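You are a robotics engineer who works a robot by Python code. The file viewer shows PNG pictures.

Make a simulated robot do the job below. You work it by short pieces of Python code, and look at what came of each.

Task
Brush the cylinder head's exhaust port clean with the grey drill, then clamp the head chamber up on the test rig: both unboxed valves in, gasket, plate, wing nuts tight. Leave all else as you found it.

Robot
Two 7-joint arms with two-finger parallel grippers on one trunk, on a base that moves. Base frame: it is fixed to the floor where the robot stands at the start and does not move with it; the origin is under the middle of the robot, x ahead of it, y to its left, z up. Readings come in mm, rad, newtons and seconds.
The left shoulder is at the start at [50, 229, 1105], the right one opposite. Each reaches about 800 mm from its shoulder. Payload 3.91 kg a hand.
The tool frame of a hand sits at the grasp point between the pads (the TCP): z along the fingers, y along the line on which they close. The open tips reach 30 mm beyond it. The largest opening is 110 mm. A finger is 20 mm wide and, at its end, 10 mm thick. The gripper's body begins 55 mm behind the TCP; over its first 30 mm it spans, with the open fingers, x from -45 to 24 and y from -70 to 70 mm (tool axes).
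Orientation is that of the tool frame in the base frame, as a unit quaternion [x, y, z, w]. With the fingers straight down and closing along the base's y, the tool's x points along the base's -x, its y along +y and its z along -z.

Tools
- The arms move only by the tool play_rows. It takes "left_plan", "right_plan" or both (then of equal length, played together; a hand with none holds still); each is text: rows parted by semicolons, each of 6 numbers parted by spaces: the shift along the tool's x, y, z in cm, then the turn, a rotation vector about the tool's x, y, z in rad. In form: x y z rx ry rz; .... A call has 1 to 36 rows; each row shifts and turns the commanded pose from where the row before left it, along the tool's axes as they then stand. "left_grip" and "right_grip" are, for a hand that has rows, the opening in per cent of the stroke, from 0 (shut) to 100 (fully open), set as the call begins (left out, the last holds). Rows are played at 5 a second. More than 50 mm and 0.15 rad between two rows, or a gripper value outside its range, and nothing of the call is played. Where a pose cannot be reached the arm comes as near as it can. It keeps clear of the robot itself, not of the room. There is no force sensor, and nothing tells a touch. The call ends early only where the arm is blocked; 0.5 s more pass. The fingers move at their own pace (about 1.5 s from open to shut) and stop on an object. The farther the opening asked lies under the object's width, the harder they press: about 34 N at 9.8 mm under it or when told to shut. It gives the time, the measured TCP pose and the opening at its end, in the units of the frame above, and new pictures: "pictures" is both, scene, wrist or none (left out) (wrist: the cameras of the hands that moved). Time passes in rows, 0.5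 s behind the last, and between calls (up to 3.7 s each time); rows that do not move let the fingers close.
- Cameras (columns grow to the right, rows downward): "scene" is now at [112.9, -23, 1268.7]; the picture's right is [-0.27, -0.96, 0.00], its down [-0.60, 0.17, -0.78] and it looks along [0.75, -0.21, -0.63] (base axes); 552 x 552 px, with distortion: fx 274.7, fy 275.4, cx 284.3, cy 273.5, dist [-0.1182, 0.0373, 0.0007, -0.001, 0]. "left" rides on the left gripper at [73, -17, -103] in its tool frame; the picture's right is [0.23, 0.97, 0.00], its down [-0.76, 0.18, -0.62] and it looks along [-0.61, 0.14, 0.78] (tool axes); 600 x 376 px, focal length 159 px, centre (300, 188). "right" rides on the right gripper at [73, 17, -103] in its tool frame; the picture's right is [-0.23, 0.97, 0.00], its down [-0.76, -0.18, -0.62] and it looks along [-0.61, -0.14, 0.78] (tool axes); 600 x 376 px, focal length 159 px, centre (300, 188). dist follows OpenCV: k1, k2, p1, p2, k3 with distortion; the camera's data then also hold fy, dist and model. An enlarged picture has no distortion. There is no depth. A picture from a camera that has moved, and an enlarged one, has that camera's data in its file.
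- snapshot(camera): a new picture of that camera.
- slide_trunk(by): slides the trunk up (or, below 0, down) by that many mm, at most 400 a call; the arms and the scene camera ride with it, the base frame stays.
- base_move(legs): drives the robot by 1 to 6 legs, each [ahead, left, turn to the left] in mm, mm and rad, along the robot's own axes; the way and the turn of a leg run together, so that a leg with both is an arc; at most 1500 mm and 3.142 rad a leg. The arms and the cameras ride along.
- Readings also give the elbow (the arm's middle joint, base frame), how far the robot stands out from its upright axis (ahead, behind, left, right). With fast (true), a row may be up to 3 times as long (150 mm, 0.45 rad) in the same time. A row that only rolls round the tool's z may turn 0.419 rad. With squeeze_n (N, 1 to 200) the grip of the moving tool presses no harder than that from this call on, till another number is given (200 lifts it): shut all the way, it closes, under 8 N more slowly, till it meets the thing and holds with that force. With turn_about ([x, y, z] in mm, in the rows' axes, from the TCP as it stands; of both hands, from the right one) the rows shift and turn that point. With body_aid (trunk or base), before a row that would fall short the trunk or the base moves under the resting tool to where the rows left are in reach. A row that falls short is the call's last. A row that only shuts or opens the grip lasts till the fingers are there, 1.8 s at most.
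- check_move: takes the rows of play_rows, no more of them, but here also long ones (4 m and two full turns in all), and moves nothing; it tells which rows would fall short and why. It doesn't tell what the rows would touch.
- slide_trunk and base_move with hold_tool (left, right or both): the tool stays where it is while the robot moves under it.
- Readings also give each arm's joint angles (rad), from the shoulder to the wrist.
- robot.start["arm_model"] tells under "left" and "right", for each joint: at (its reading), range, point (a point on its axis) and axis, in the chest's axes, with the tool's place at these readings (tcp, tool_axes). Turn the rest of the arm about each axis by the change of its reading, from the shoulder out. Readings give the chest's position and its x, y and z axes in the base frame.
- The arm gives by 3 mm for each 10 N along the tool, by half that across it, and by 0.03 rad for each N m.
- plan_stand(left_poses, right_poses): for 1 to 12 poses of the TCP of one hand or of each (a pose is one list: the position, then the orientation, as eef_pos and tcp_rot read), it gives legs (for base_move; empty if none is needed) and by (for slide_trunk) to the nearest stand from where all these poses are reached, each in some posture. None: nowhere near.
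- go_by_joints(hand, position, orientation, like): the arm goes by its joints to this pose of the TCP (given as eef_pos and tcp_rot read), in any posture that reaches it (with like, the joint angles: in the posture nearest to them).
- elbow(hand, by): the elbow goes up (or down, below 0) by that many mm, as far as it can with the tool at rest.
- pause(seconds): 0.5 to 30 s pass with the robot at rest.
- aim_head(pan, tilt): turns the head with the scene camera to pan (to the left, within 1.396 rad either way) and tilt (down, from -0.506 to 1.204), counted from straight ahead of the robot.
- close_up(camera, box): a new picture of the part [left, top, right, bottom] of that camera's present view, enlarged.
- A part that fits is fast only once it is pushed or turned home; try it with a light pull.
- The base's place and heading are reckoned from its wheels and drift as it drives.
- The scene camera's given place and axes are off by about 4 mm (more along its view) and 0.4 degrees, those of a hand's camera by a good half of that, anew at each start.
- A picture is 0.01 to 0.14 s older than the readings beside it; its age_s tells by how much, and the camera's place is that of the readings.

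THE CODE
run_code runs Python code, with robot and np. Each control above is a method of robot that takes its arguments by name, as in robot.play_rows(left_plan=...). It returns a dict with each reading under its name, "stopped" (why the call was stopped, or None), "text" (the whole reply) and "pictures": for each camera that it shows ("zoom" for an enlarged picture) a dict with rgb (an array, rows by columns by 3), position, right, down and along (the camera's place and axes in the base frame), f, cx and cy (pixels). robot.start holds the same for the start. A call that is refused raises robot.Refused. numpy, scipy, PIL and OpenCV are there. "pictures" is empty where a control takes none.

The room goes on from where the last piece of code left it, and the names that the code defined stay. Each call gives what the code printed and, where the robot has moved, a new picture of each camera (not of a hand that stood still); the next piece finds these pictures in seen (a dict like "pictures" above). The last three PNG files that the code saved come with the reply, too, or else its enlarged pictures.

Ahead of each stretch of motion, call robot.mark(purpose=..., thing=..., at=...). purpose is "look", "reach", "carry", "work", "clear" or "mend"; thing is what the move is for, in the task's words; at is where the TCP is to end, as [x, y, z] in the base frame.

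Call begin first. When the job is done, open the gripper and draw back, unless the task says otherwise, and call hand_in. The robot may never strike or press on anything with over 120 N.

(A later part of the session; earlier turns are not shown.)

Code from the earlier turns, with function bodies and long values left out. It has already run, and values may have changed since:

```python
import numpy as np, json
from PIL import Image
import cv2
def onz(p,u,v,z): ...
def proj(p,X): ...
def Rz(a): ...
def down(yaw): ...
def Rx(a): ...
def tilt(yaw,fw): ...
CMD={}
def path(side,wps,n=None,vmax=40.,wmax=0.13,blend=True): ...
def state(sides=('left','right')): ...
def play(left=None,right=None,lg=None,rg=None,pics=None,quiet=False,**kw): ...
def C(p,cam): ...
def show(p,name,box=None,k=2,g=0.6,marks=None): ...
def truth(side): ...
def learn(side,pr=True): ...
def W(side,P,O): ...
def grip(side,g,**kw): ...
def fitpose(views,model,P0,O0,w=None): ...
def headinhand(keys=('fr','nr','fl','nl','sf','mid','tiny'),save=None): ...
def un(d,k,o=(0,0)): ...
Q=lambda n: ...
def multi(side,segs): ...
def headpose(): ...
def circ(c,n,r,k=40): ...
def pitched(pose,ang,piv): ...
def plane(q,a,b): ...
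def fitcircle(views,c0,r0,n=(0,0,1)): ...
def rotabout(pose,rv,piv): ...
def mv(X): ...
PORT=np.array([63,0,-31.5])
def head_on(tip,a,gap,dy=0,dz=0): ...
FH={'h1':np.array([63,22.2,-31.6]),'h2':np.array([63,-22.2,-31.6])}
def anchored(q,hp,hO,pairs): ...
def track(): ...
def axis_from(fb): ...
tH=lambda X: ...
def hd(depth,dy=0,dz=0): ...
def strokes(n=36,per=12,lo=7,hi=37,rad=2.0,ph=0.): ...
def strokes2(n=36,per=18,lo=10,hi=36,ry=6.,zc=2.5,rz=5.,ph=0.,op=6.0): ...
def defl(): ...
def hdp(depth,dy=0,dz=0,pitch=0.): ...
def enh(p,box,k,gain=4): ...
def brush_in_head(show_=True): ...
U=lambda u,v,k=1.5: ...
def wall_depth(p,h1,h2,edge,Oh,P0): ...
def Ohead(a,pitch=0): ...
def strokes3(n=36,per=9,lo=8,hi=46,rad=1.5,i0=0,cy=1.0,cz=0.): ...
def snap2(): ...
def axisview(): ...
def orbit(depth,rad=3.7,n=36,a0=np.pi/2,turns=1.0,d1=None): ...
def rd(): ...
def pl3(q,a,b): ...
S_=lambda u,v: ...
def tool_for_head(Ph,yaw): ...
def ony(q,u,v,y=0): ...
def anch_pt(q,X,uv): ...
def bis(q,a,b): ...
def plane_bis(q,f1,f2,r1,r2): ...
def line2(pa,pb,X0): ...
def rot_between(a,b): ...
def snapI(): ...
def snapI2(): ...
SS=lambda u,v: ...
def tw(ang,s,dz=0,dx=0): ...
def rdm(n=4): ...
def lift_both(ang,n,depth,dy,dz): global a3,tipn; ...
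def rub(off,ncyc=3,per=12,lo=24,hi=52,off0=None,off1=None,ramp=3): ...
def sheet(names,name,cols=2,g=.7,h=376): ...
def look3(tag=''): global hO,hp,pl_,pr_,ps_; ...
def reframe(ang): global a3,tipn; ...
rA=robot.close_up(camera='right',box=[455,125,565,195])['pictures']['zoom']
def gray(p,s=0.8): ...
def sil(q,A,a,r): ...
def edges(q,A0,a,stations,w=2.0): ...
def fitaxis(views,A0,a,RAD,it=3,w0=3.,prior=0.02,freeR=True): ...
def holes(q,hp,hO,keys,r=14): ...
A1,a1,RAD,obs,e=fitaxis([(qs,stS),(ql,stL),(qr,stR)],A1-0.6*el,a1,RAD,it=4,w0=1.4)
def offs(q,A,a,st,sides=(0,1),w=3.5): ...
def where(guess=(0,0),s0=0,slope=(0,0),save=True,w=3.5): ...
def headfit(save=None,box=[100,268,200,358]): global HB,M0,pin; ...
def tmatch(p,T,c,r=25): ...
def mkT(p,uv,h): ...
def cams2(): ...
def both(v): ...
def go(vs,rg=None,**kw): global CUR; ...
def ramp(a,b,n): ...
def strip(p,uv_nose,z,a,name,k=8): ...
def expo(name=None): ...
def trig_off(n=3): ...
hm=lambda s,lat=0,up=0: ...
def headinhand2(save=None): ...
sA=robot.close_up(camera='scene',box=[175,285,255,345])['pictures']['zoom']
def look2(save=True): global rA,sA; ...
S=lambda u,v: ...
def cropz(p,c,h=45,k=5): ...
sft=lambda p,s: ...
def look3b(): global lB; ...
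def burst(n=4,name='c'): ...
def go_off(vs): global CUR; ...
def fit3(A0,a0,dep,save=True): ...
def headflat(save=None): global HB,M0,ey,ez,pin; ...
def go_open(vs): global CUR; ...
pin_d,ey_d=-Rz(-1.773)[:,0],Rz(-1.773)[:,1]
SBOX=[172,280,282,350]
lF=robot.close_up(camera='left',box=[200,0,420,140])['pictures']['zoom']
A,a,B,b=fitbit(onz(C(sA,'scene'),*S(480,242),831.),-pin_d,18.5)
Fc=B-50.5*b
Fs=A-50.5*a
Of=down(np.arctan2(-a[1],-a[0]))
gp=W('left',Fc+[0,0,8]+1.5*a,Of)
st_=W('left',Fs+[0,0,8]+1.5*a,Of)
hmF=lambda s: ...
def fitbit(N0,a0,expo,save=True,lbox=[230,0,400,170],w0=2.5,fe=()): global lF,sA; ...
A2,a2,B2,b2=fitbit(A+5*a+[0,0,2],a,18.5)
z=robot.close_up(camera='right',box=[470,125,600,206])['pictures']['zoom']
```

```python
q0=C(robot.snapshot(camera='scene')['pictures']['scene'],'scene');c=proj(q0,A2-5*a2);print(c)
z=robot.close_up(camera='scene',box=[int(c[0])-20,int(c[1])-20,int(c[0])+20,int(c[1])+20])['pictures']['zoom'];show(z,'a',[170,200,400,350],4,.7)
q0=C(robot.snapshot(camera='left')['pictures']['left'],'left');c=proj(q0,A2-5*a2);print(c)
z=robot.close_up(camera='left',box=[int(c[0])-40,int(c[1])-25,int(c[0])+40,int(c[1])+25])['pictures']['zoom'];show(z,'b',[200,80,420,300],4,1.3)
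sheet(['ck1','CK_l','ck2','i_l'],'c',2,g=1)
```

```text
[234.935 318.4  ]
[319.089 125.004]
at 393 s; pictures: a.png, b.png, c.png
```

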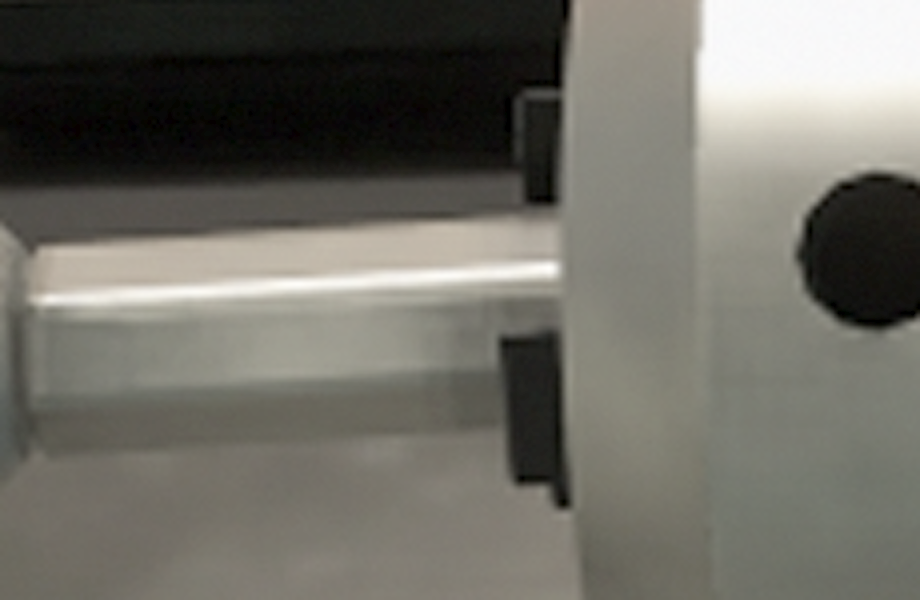

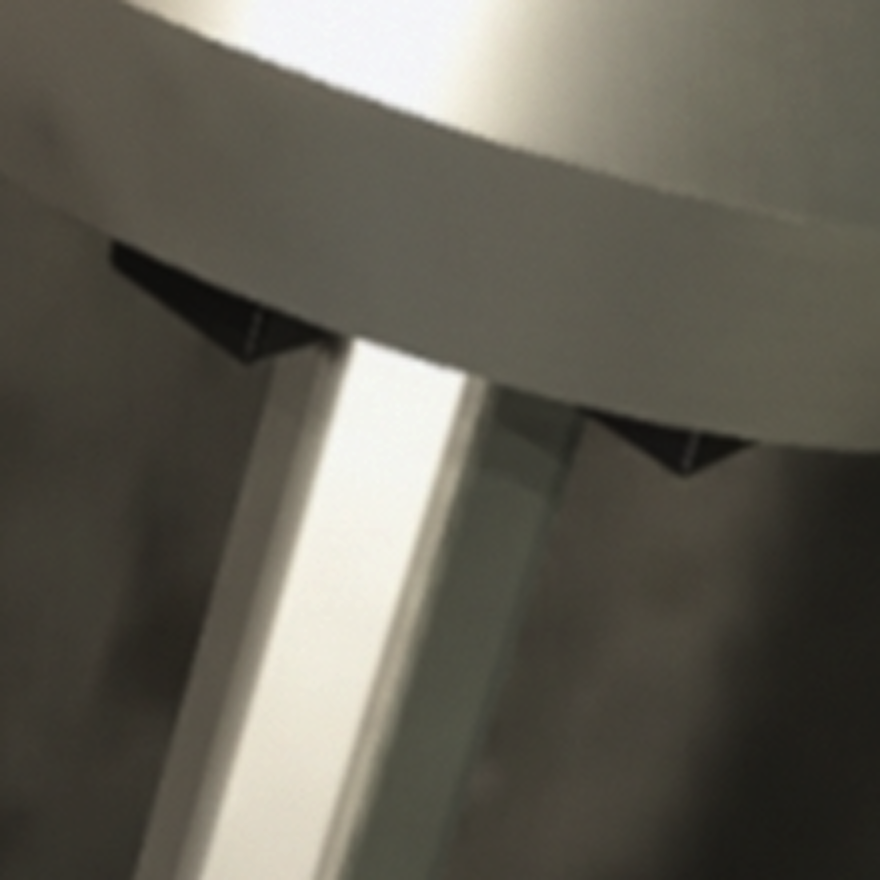

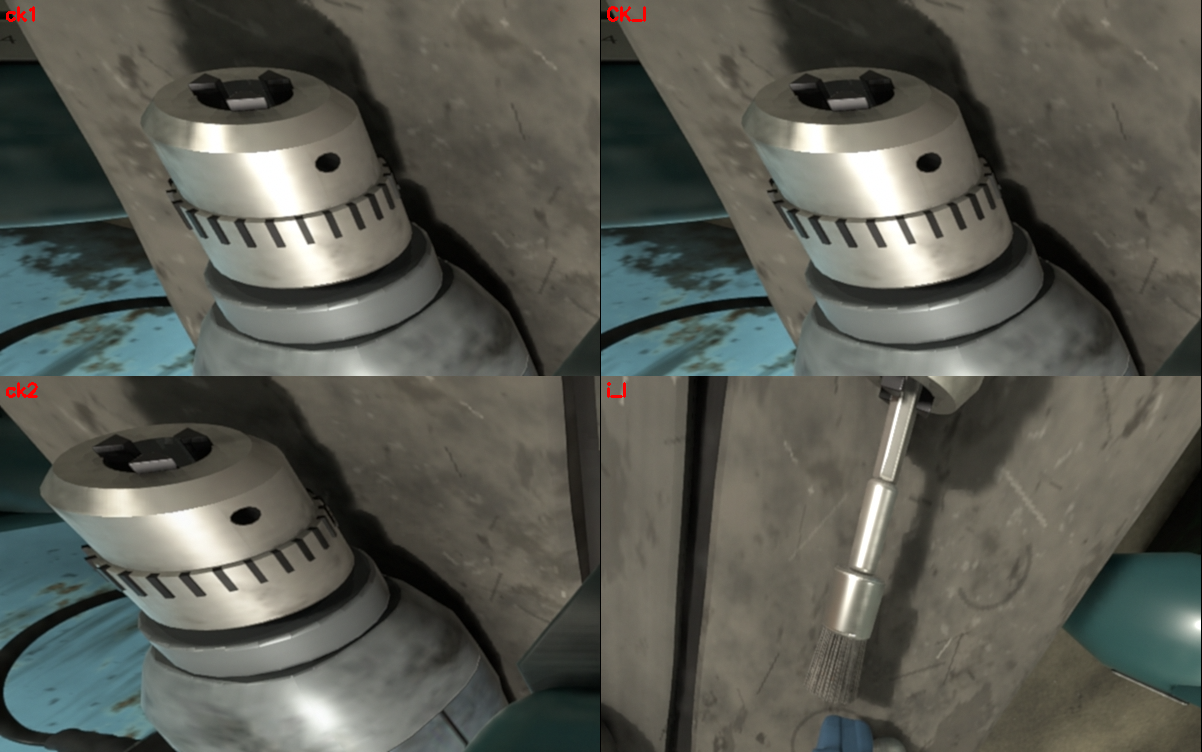

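```python
e1_=np.cross(a2,[0,0,-1.]);e1_/=np.linalg.norm(e1_);e2_=np.array([0,0,1.])
c0_=(CMD['left'][0]+0.8*e1_-0.5*e2_,CMD['left'][1]);nose=A2+12*a2
def wig(r,th,s):
    d=r*(np.cos(th)*e1_+np.sin(th)*e2_);rv=np.cross(-a2,d)/62.
    P,O=rotabout(c0_,rv,nose);return (P+s*a2,O)
ps=[wig(2.5*min(1,i/2,(14-i)/2),-np.pi/2+2*np.pi*i/8,1.0) for i in range(1,15)]
play(left=ps);state(['right'])
A3,a3_,B3,b3=fitbit(A2,a2,16)
```

```text
left pos [ 495.3 -254.4  835.2] dP [ 3.6  5.4 -0.5] dR [ 0.01  -0.005  0.008] w 16.1 q [ 1.35  0.69 -1.56  1.95 -1.78  1.52 -0.23]
right pos [ 390.8 -495.7  844.4] dP [-1.2 -2.6  0.1] dR [-0.005  0.004 -0.009] w 70.9 q [ 1.42  0.81 -1.73  2.3   1.   -1.34  1.36]
chuck [ 486.5 -300.2  830.5] [-0.218 -0.976  0.004] | bit off (far,up) at nose [0.  0.1] mid shaft [-0.8 -0.3] ferrule [-1.6 -0.7] 0.06 0.03
at 396 s; pictures: scene, left, a.png, b.png
```

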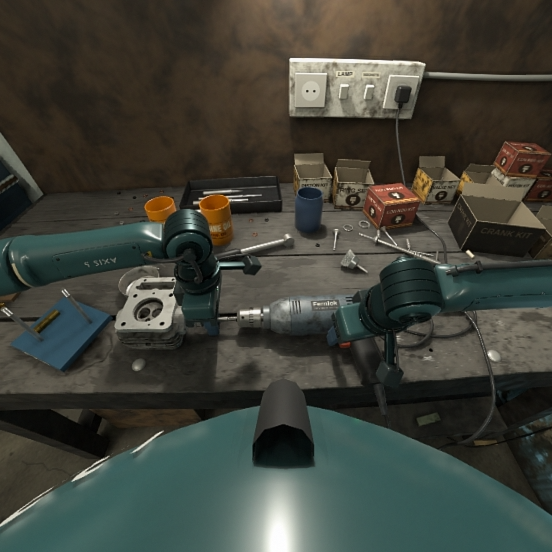

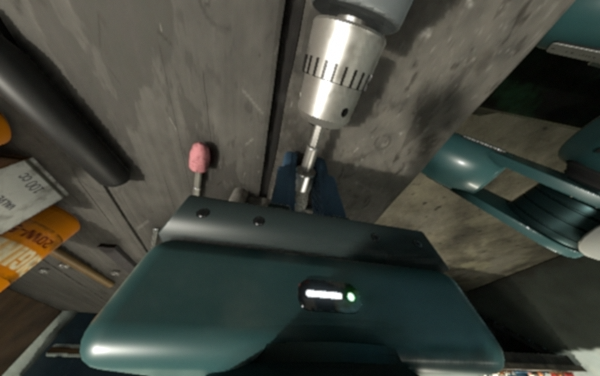

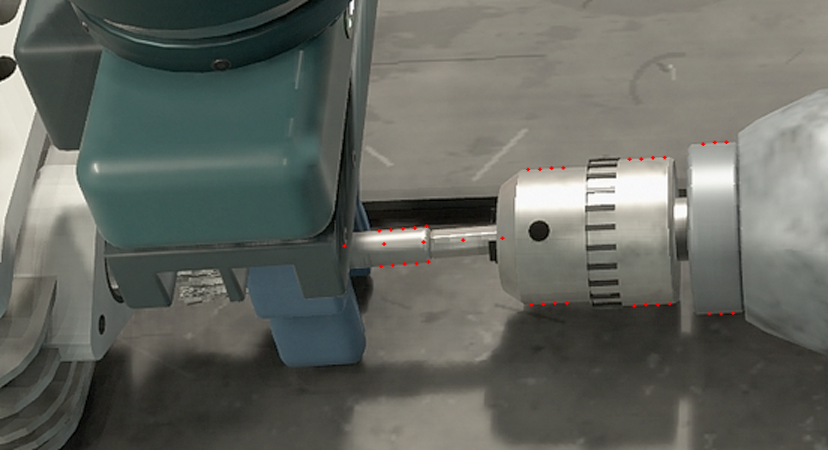

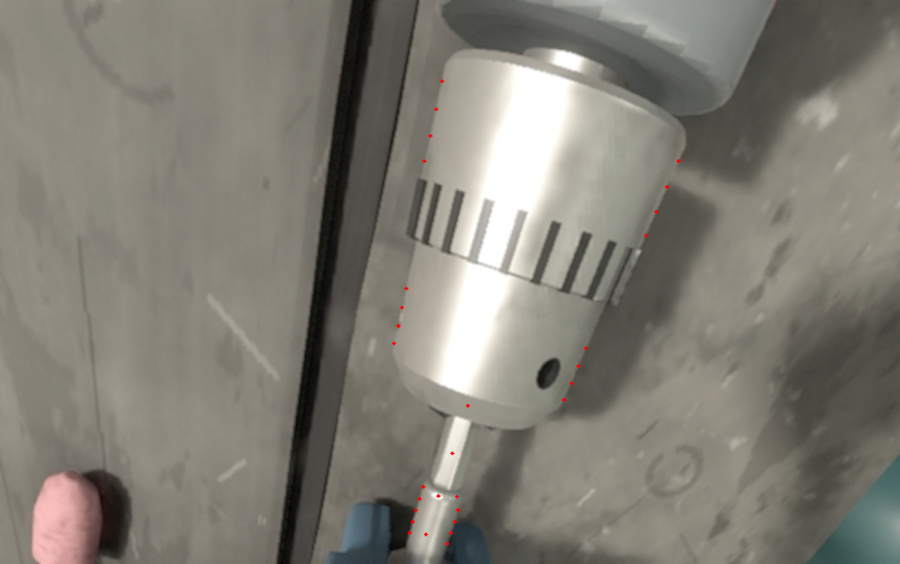

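```python
c0_=(CMD['left'][0]+2.2*e1_+0.6*e2_,Rz(-0.012)@CMD['left'][1]);nose=A3+12*a2
N_=26
ps=[wig(3.0*min(1,i/2,(N_-i)/8),-np.pi/2+2*np.pi*i/6.5,6.5*min(1,i/16)) for i in range(1,N_+1)]
play(left=ps);state(['right'])
A4,a4,B4,b4=fitbit(A3+2*a2,a3_,13)
```

```text
left pos [ 497.3 -259.9  836.3] dP [ 4.9  6.7 -0. ] dR [ 0.008 -0.006  0.01 ] w 16.1 q [ 1.34  0.67 -1.55  1.94 -1.79  1.53 -0.23]
right pos [ 391.6 -496.4  843.7] dP [-0.4 -3.3 -0.6] dR [-0.007  0.006 -0.011] w 70.9 q [ 1.42  0.81 -1.73  2.3   1.   -1.34  1.36]
chuck [ 487.9 -302.5  830.2] [-0.225 -0.974  0.005] | bit off (far,up) at nose [ 0. -0.] mid shaft [-0.6 -0.4] ferrule [-1.2 -0.7] 0.05 0.07
at 402 s; pictures: scene, left, a.png, b.png
```

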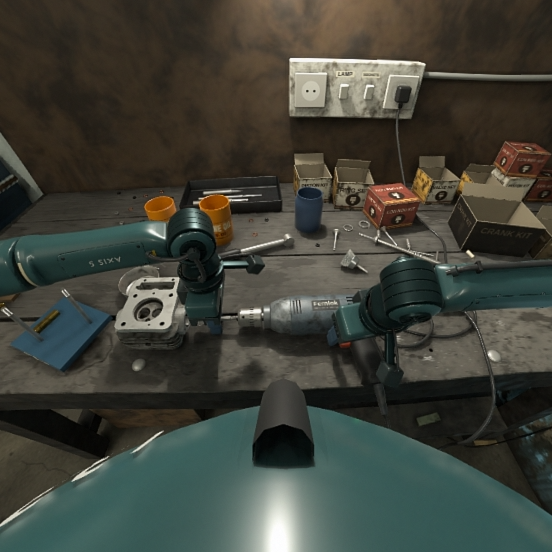

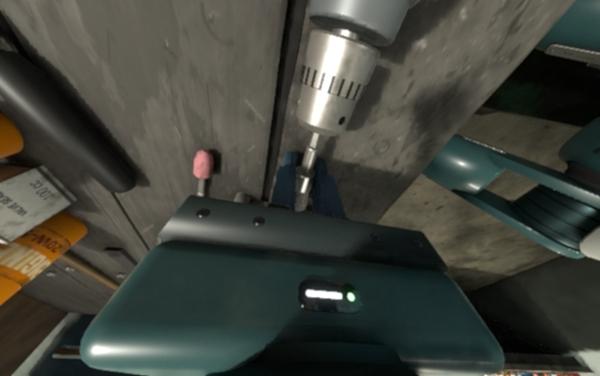

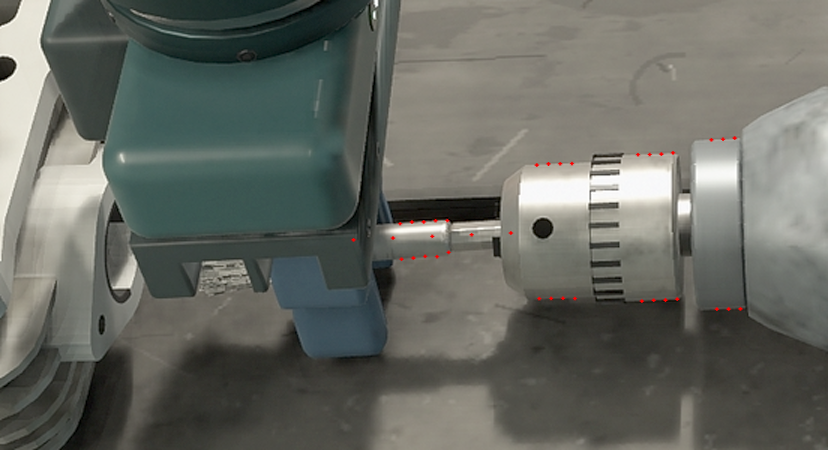

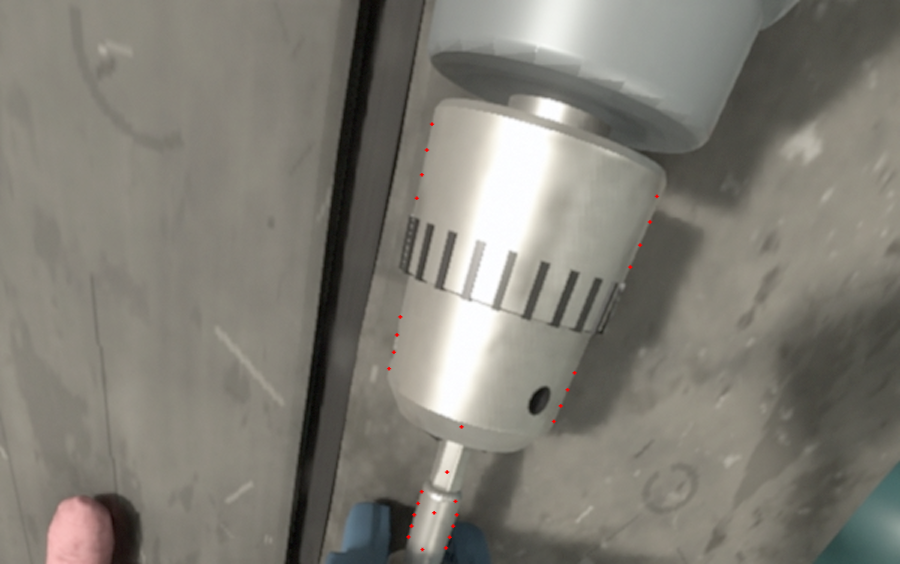

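```python
Lc=CMD['left'];Rc=CMD['right']
L1=(Lc[0]-5.5*a4+1.6*e1_+0.6*e2_,Rz(-0.012)@Lc[1]);R1=(Rc[0]+3*a4,Rc[1])
play(left=multi('left',[([L1],dict(n=3))]),right=multi('right',[([R1],dict(n=3))]))
A5,a5,B5,b5=fitbit(A4,a4,12.5)
```

```text
left pos [ 496.7 -259.8  835.9] dP [ 1.5  1.8 -1. ] dR [ 0.006 -0.001  0.008] w 16.1 q [ 1.34  0.68 -1.55  1.93 -1.78  1.52 -0.26]
right pos [ 391.7 -496.8  844. ] dP [ 0.4 -0.7 -0.4] dR [-0.     0.006 -0.004] w 70.1 q [ 1.42  0.82 -1.73  2.3   1.   -1.33  1.35]
chuck [ 488.3 -302.6  829.5] [-0.221 -0.975  0.007] | bit off (far,up) at nose [ 0.6 -0.1] mid shaft [ 0.1 -0.3] ferrule [-0.5 -0.5] 0.05 0.07
at 403 s; pictures: scene, a.png, b.png
```

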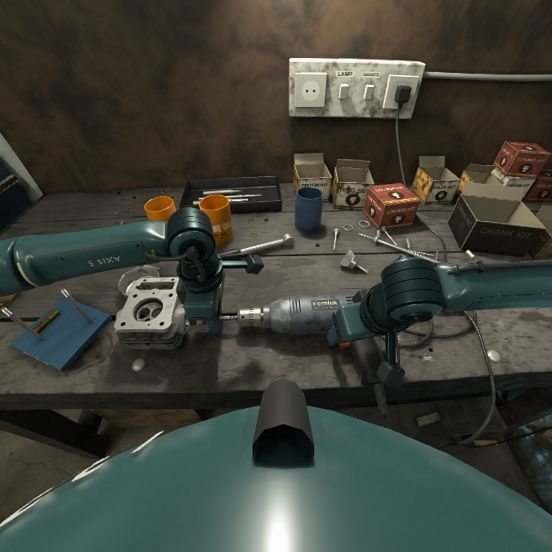

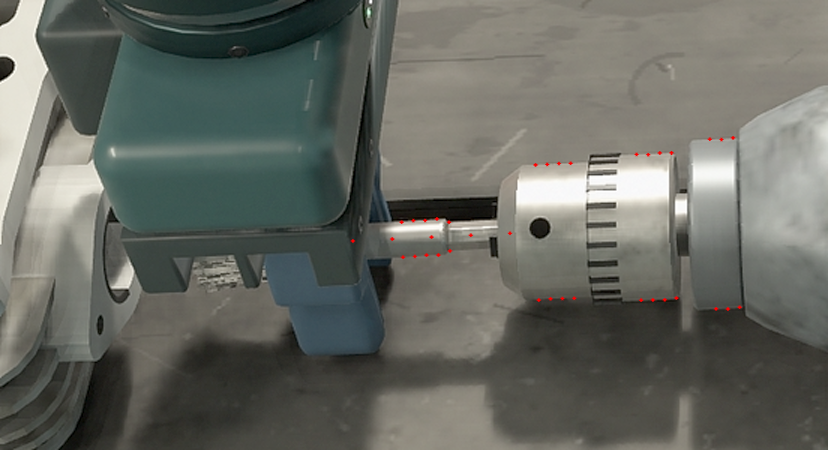

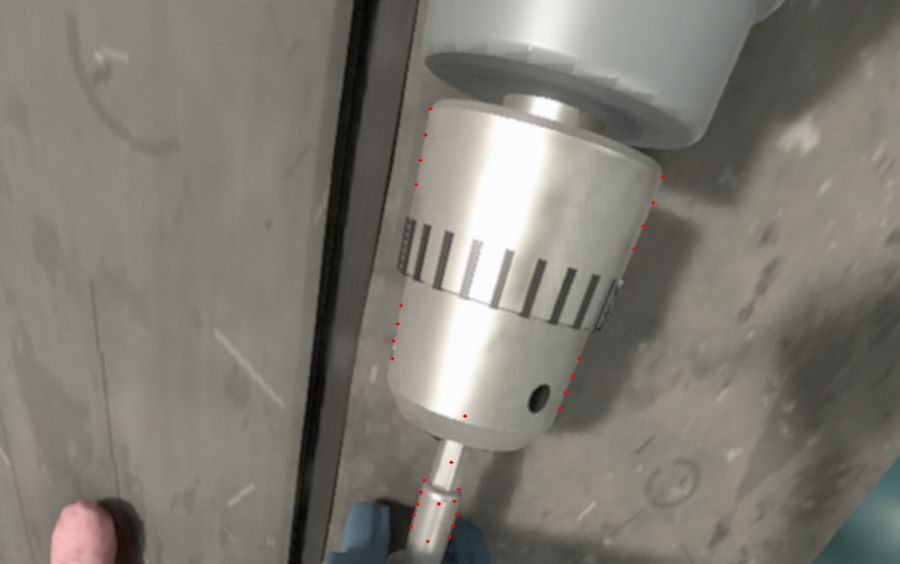

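```python
Lc=CMD['left'];Rc=CMD['right']
robot.mark(purpose='mend',thing='brush bit: test that it runs true',at=list(Lc[0]+[0,0,40]))
play(left=[Lc]*2+multi('left',[([(Lc[0]+[0,0,42],Lc[1])],dict(n=3))]),lg=50,quiet=True)
A6,a6,B6,b6=fitbit(A5,a5,12.5,lbox=[230,20,390,190],fe=(27,31,35))
Rcl=sft(Rc,-3.5)
play(right=[Rcl]*7,rg=0,quiet=True)
def burst(n=4,name='c',rows=(215,330)):
    t=[robot.close_up(camera='scene',box=SBOX)['pictures']['zoom']['rgb'][rows[0]:rows[1],50:450] for i in range(n)]
    Image.fromarray(cv2.resize(np.concatenate(t,0),None,fx=1.6,fy=1.6,interpolation=cv2.INTER_CUBIC)).save(name+'.png')
t=[]
for i in range(6):
    t.append(robot.close_up(camera='left',box=[250,60,370,200])['pictures']['zoom']['rgb'][:,230:370])
Image.fromarray(cv2.resize(np.concatenate(t,1),None,fx=1.4,fy=1.4,interpolation=cv2.INTER_CUBIC)).save('c.png')
play(right=[sft(Rcl,5)]*3,rg=63,quiet=True)
```

```text
chuck [ 487.8 -302.5  830.2] [-0.22  -0.976  0.004] | bit off (far,up) at nose [ 1.8 -2.4] mid shaft [ 0.9 -1.6] ferrule [-0.1 -0.6] 0.05 0.1
at 408 s; pictures: scene, left, a.png, b.png, c.png
```

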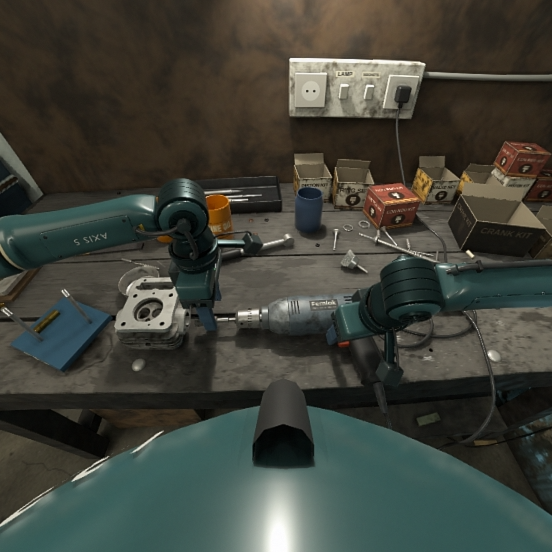

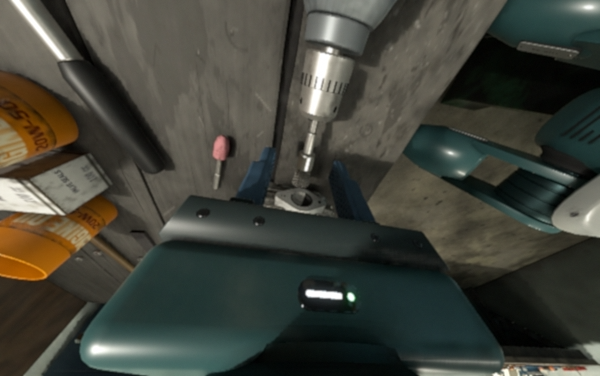

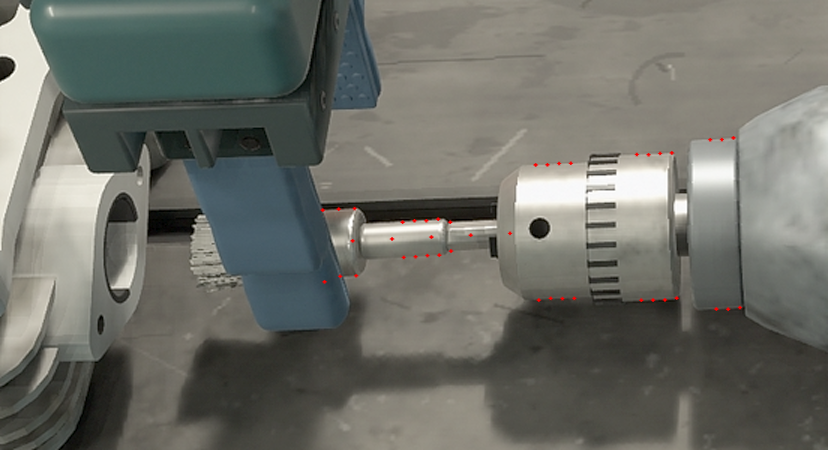

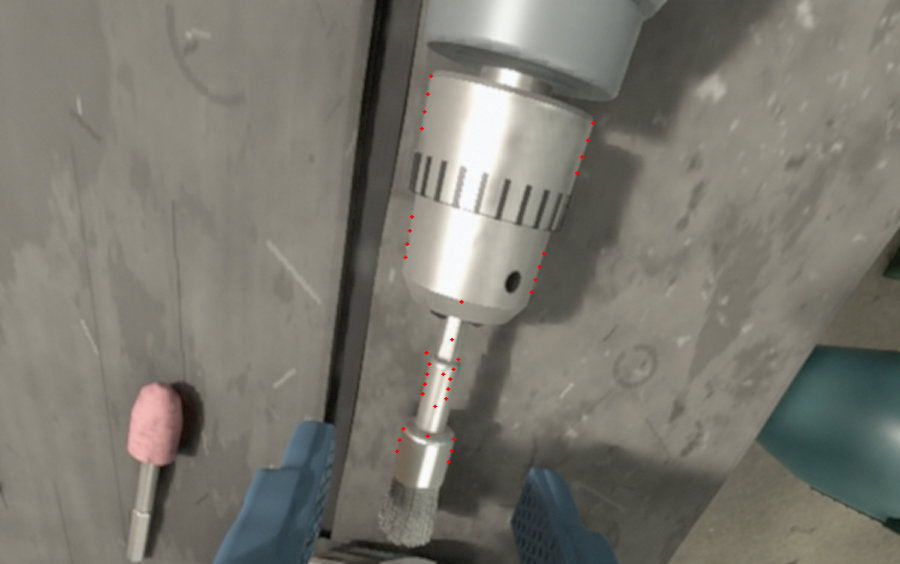

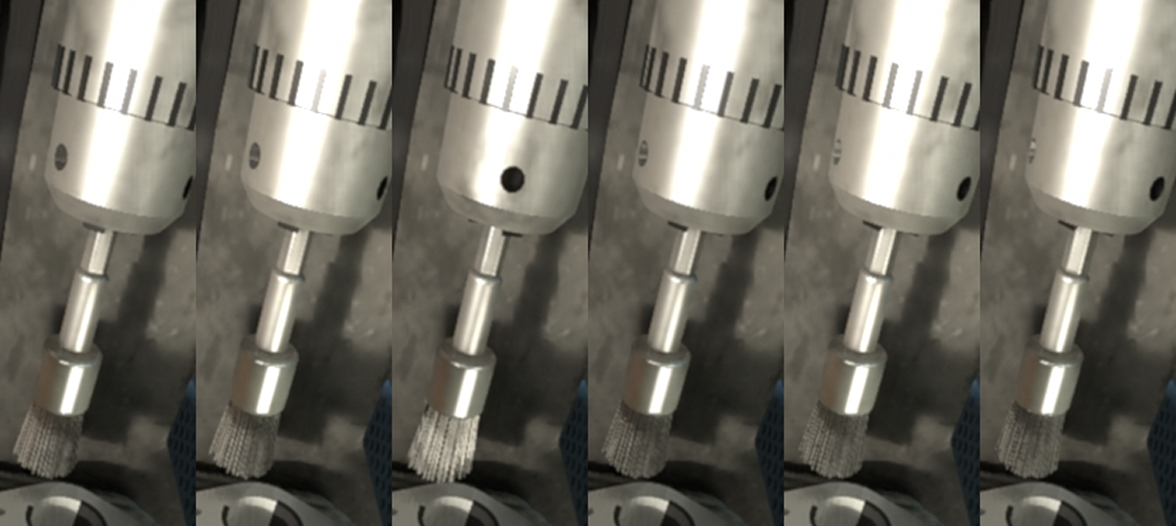

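```python
HB=(np.array([513.4,-149.4,877.5]),Rz(-1.814));M0=HB[0]+HB[1]@PORT;pin=-HB[1][:,0];ey,ez=HB[1][:,1],HB[1][:,2]
ad=np.array([a6[0],a6[1],0]);ad/=np.linalg.norm(ad)
Gd=A6+119*ad;Gd[2]=835.5;Od=tilt(np.arctan2(-ad[1],-ad[0]),-0.15)
robot.mark(purpose='reach',thing='grey drill (body)',at=list(Gd))
Lc=CMD['left'];pre=W('left',Gd-Od[:,2]*78,Od);gd=W('left',Gd,Od)
play(left=multi('left',[([(Lc[0]+[0,0,36]+25*ad,Lc[1]),pre,gd],dict(vmax=28))]),lg=100)
lB=robot.close_up(camera='left',box=[170,0,430,240])['pictures']['zoom'];ql=C(lB,'left')
ob=edges(ql,Gd,ad,[(s,'bo',33.6) for s in range(20,100,10)],3.0)
dl=[np.mean([((o[3]-proj(ql,sil(ql,Gd+o[0]*ad,ad,33.6)[o[2]]))@o[4])/o[5] for o in ob if o[2]==sg]) for sg in (0,1)];print(dl,sil(ql,Gd,ad,33.6)[0]-Gd,defl())
show(ql,'a',None,1.5,.7,[np.array([X for s in range(0,100,10) for X in sil(ql,Gd+s*ad,ad,33.6)])])
```

```text
left pos [ 461.5 -417.3  835.1] dP [2.7 2.2 0. ] dR [-0.001  0.001 -0.   ] w 110.3 q [ 1.31  0.26 -1.54  1.67 -1.8   1.41 -0.11]
[np.float64(0.10878559296068599), np.float64(-0.5537542362436787)] [32.539 -7.335  4.044] (array([ 2.7,  2.6, -0.8]), array([ 0.001, -0.   ,  0.002]))
at 411 s; pictures: scene, left, a.png
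```

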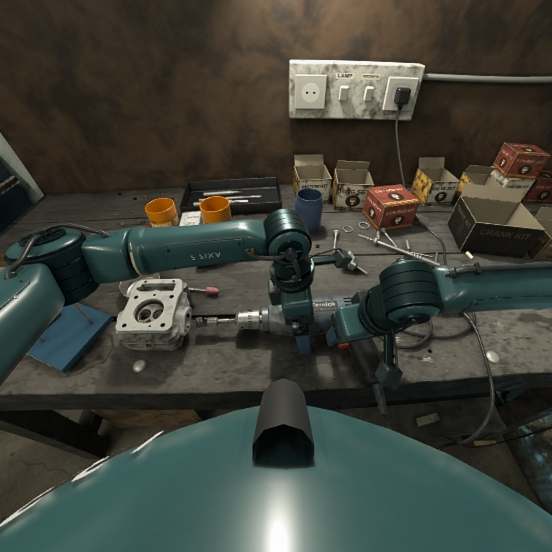

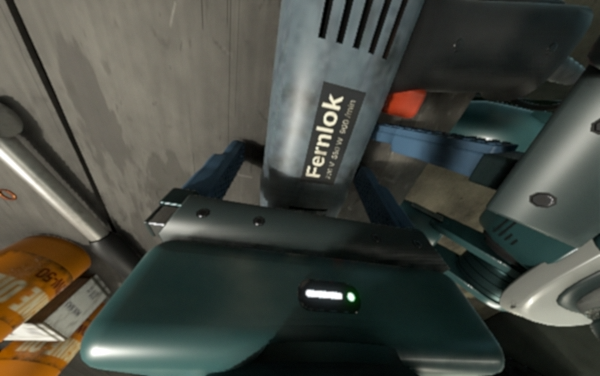

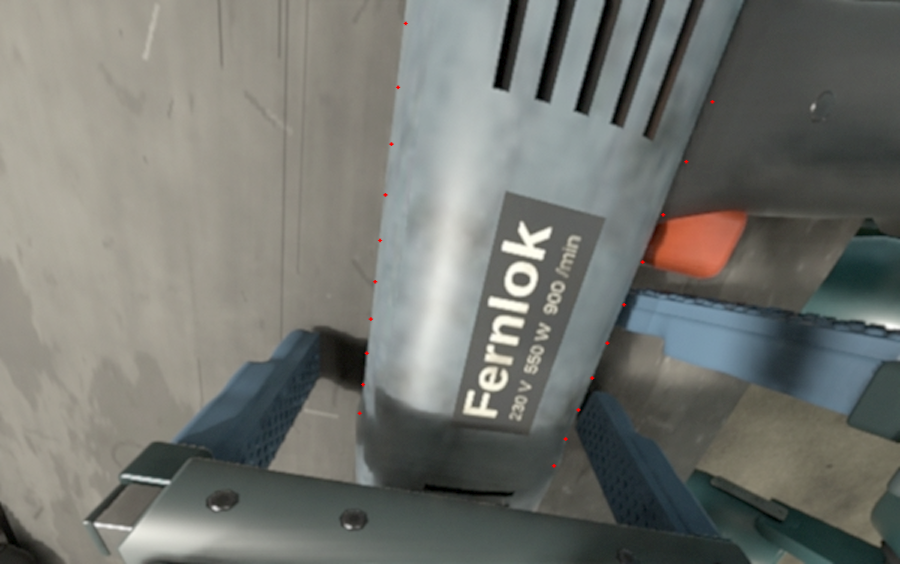

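```python
Lc=(CMD['left'][0]+0.3*ey,CMD['left'][1]);Ro=CMD['right'];Rcl=sft((Ro[0]+[0,0,-3],Ro[1]),-5.0)
play(left=[Lc],right=[(Ro[0]+[0,0,-3],Ro[1])],lg=0,quiet=True)
tip_=A6-79.5*ad;tip_[2]=832.5;tgt=M0-10*pin
dth=np.arctan2(pin[1],pin[0])-np.arctan2(-ad[1],-ad[0]);print(tip_,tgt,dth)
mv=lambda p:(rotabout(p,[0,0,dth],tip_)[0]+tgt-tip_,rotabout(p,[0,0,dth],tip_)[1])
Lb,Rb=mv(Lc),mv(Rcl)
robot.mark(purpose='work',thing='grey drill: aim the brush at the exhaust port',at=list(Lb[0]))
upv=np.array([0,0,9.])
sv=CMD['right'];CMD['right']=Rcl;rr=path('right',[(Rcl[0]+upv,Rcl[1]),Rb],n=7,vmax=10);CMD['right']=sv
play(left=[Lc]*2+path('left',[(Lc[0]+upv,Lc[1]),Lb],n=7,vmax=10)+[Lb]*4,right=[Rcl]*2+rr+[Rb]*4,rg=0)
DL=(Lb[0]+10*pin,Lb[1]);DR=(Rb[0]+10*pin,Rb[1]);CUR=np.array([-10,0,0.])
SBOX=[168,280,278,350];RBOX=[470,125,600,206];look2();lB=robot.close_up(camera='left',box=[170,0,430,240])['pictures']['zoom']
```

```text
[ 505.244 -224.922  832.5  ] [ 495.821 -220.252  846.   ] -0.021497221699429803
left pos [ 447.9 -411.8  846. ] dP [ 2.4  2.  -2.6] dR [ 0.003  0.004 -0.002] w 71.4 q [ 1.33  0.28 -1.53  1.73 -1.79  1.43 -0.09]
right pos [ 376.9 -494.1  854.2] dP [ 1.1 -1.7 -0.6] dR [-0.015  0.005 -0.005] w 57.3 q [ 1.42  0.82 -1.72  2.36  0.99 -1.39  1.41]
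at 416 s; pictures: scene, right, left, a.png, b.png
```

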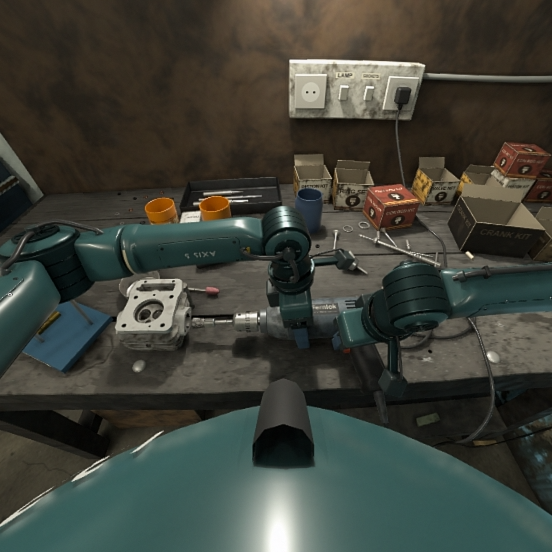

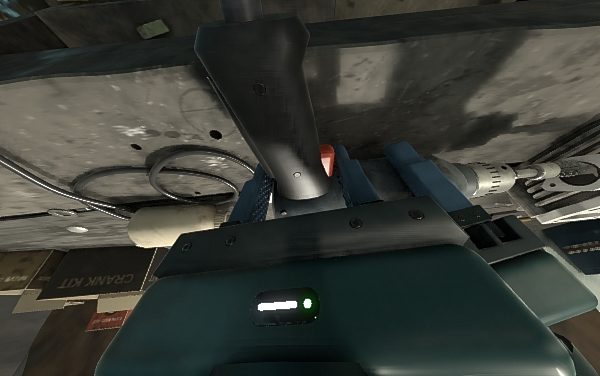

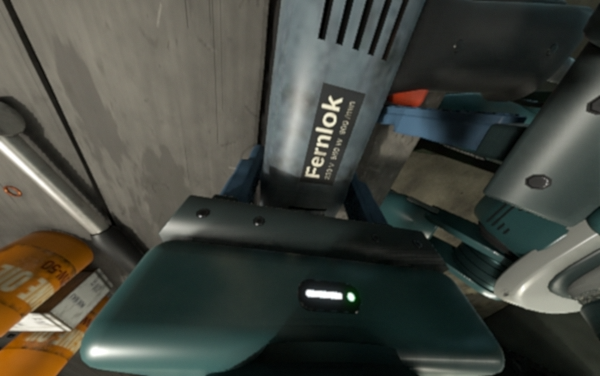

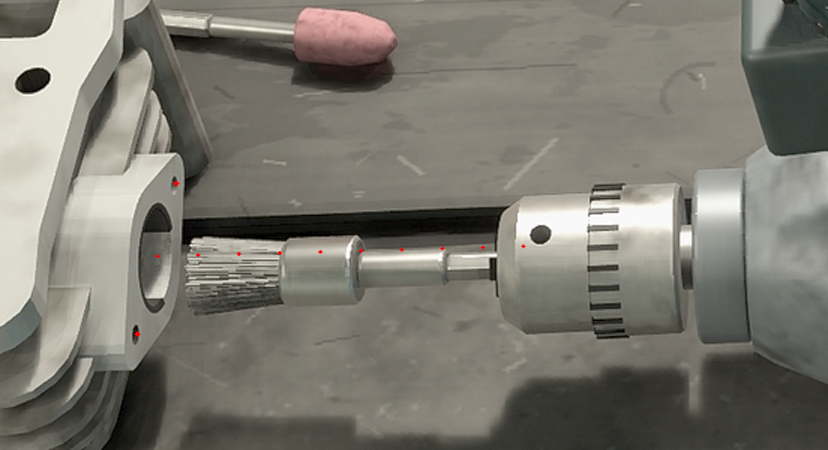

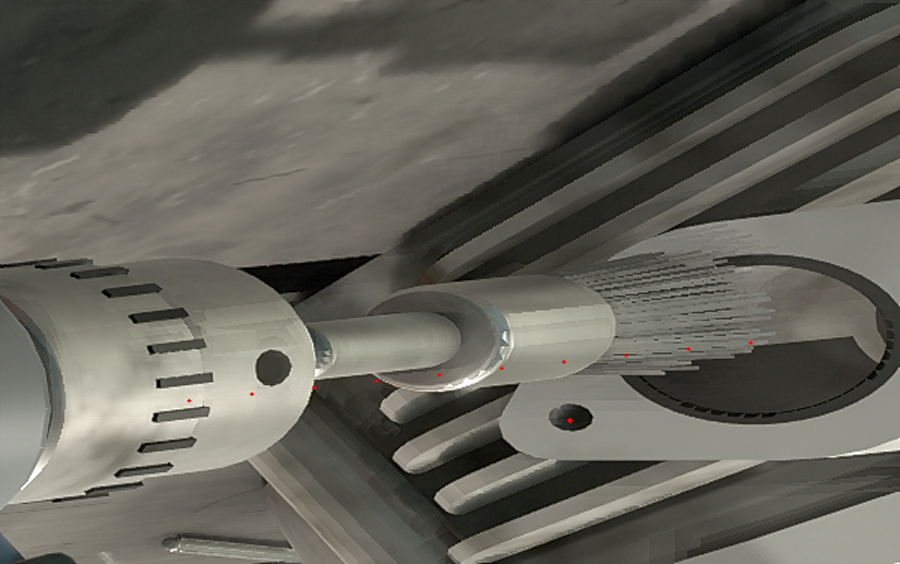

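```python
TA={'s1':mkT(sA,S(174,186),14),'s2':mkT(sA,S(136,335),14),'r1':mkT(rA,U(571,417),24)}
TS=[(s,'fe') for s in (27,30,33,36)]+[(s,'sh') for s in (48,52,56,60)]+[(s,'cf') for s in (85,88,91,94)]+[(s,'cr') for s in (110,113,116)]+[(s,'co') for s in (128,131,134)]
TR=[(s,'fe') for s in (26,29,32,35,38)]+[(s,'sh') for s in (45,48,51,54,57)]+[(s,'cf') for s in (84,86,88)]
TL=[(s,'bo') for s in range(220,300,15)]
def ancs():
    hp,hO=HB;qs=C(sA,'scene');qr=C(rA,'right');out=[]
    for q,p,ks in ((qs,sA,('s1','s2')),(qr,rA,[k for k in ('r1','r2') if k in TA])):
        ds=[]
        for t in ks:
            u=proj(q,hp+hO@FH['h'+t[1]])
            try: m,sc=tmatch(p,TA[t][0],u,16)
            except Exception: continue
            if sc>0.8: ds.append(m+TA[t][1]-u)
        d=np.mean(ds,0) if ds else np.zeros(2);q['cx']+=d[0];q['cy']+=d[1];out.append((d.round(1),len(ds)))
    return qs,qr,out
def fit4(v,slope=(0,0),save=True,w0=1.8,pr=True):
    qs,qr,an=ancs();ql=C(lB,'left');hO=HB[1]
    a=-pin+slope[0]*ey+slope[1]*ez;a/=np.linalg.norm(a);T=M0+v[0]*pin+v[1]*ey+v[2]*ez
    T1,a1,_,obs,e=fitaxis([(qs,TS),(qr,TR),(ql,TL)],T,a,dict(RAD),it=4,w0=w0,freeR=False)
    r=hO.T@(T1-M0);sl=hO.T@a1
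    if pr: print('tip far %.2f up %.2f'%(r[1],r[2]),'slope',sl[1:].round(3),'res %.2f'%e,an)
    if save:
        for (q,ob),nm in zip(obs[:2],'ab'): show(q,nm,[0,130,552,430] if nm=='a' else None,1.5,.7,[np.array([o_[3] for o_ in ob]),np.array([HB[0]+hO@X for X in list(FH.values())+[PORT]])])
    return r[1:],sl[1:]
r_,sl_=fit4((-8.5,-0.5,-8),(0,0.02),w0=2.2)
```

```text
tip far -1.38 up -6.08 slope [0.001 0.016] res 0.17 [(array([-0.9,  1.4]), 2), (array([ 1. , -2.1]), 1)]
at 416 s; pictures: a.png, b.png
```

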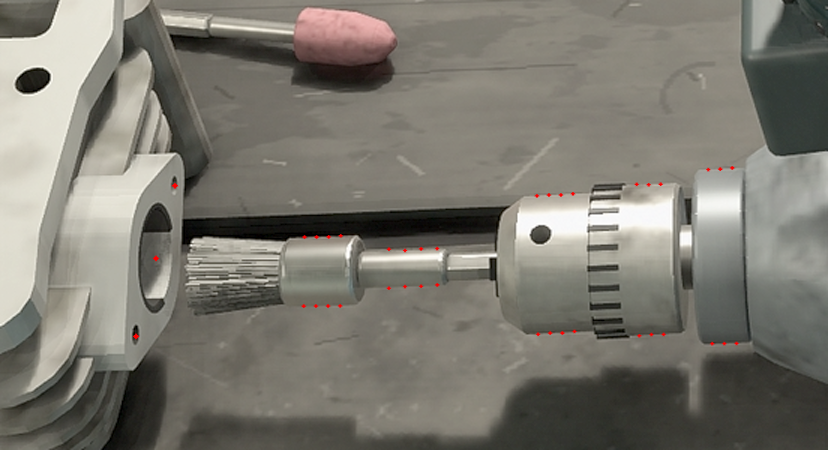

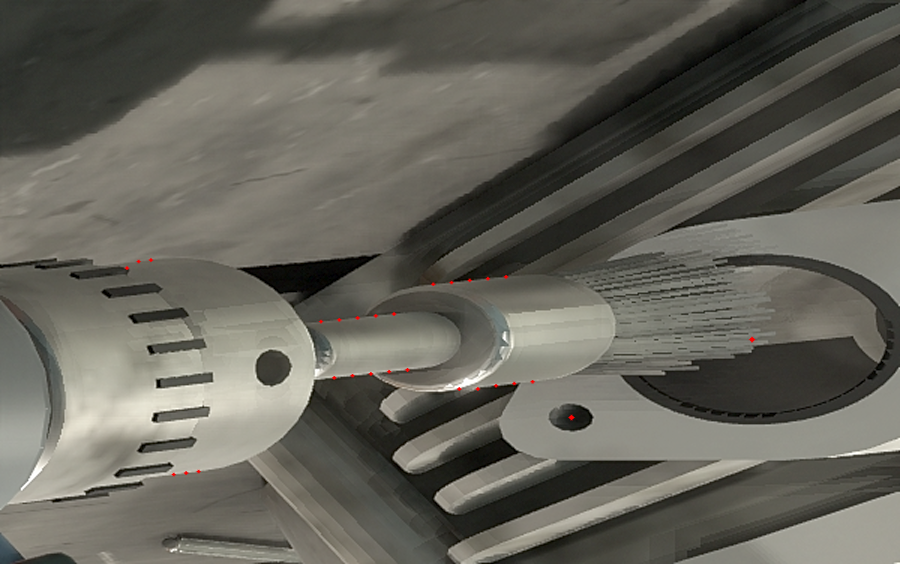

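```python
def rezero(v):
    """declare that the tip is now at v"""
    global DL,DR,CUR
    La,Ra=both(CUR);d=v[0]*pin+v[1]*ey+v[2]*ez;DL=(La[0]-d,La[1]);DR=(Ra[0]-d,Ra[1]);CUR=np.array(v,float)
def meas4(save=False,**kw):
    global lB,sl_
    look2(False);lB=robot.close_up(camera='left',box=[170,0,430,240])['pictures']['zoom']
    r,s=fit4(CUR,sl_,save=save,**kw);return r,s
rezero([-8.5,*r_])
robot.mark(purpose='work',thing='brush the exhaust port',at=list(both((20,0,0))[0][0]))
go(ramp(CUR,[-4,0,0],4));r_,s_=meas4(True)
if np.linalg.norm(r_)<2.0 and abs(s_[1]-sl_[1])<0.015:
    rezero([-4,*r_]);sl_=s_
    go(ramp(CUR,[-2,0,0],2)+ramp([-2,0,0],[20,0,0],6));RBOX=[460,125,590,206];r_,s_=meas4(True)
```

```text
tip far 0.09 up -1.60 slope [0.006 0.022] res 0.11 [(array([-0.8,  1.5]), 2), (array([-2.4, -0.4]), 1)]
tip far -0.30 up -1.83 slope [0.008 0.038] res 0.09 [(array([-0.8,  1.6]), 2), (array([-2.7, -4.8]), 1)]
at 422 s; pictures: scene, right, left, a.png, b.png
```

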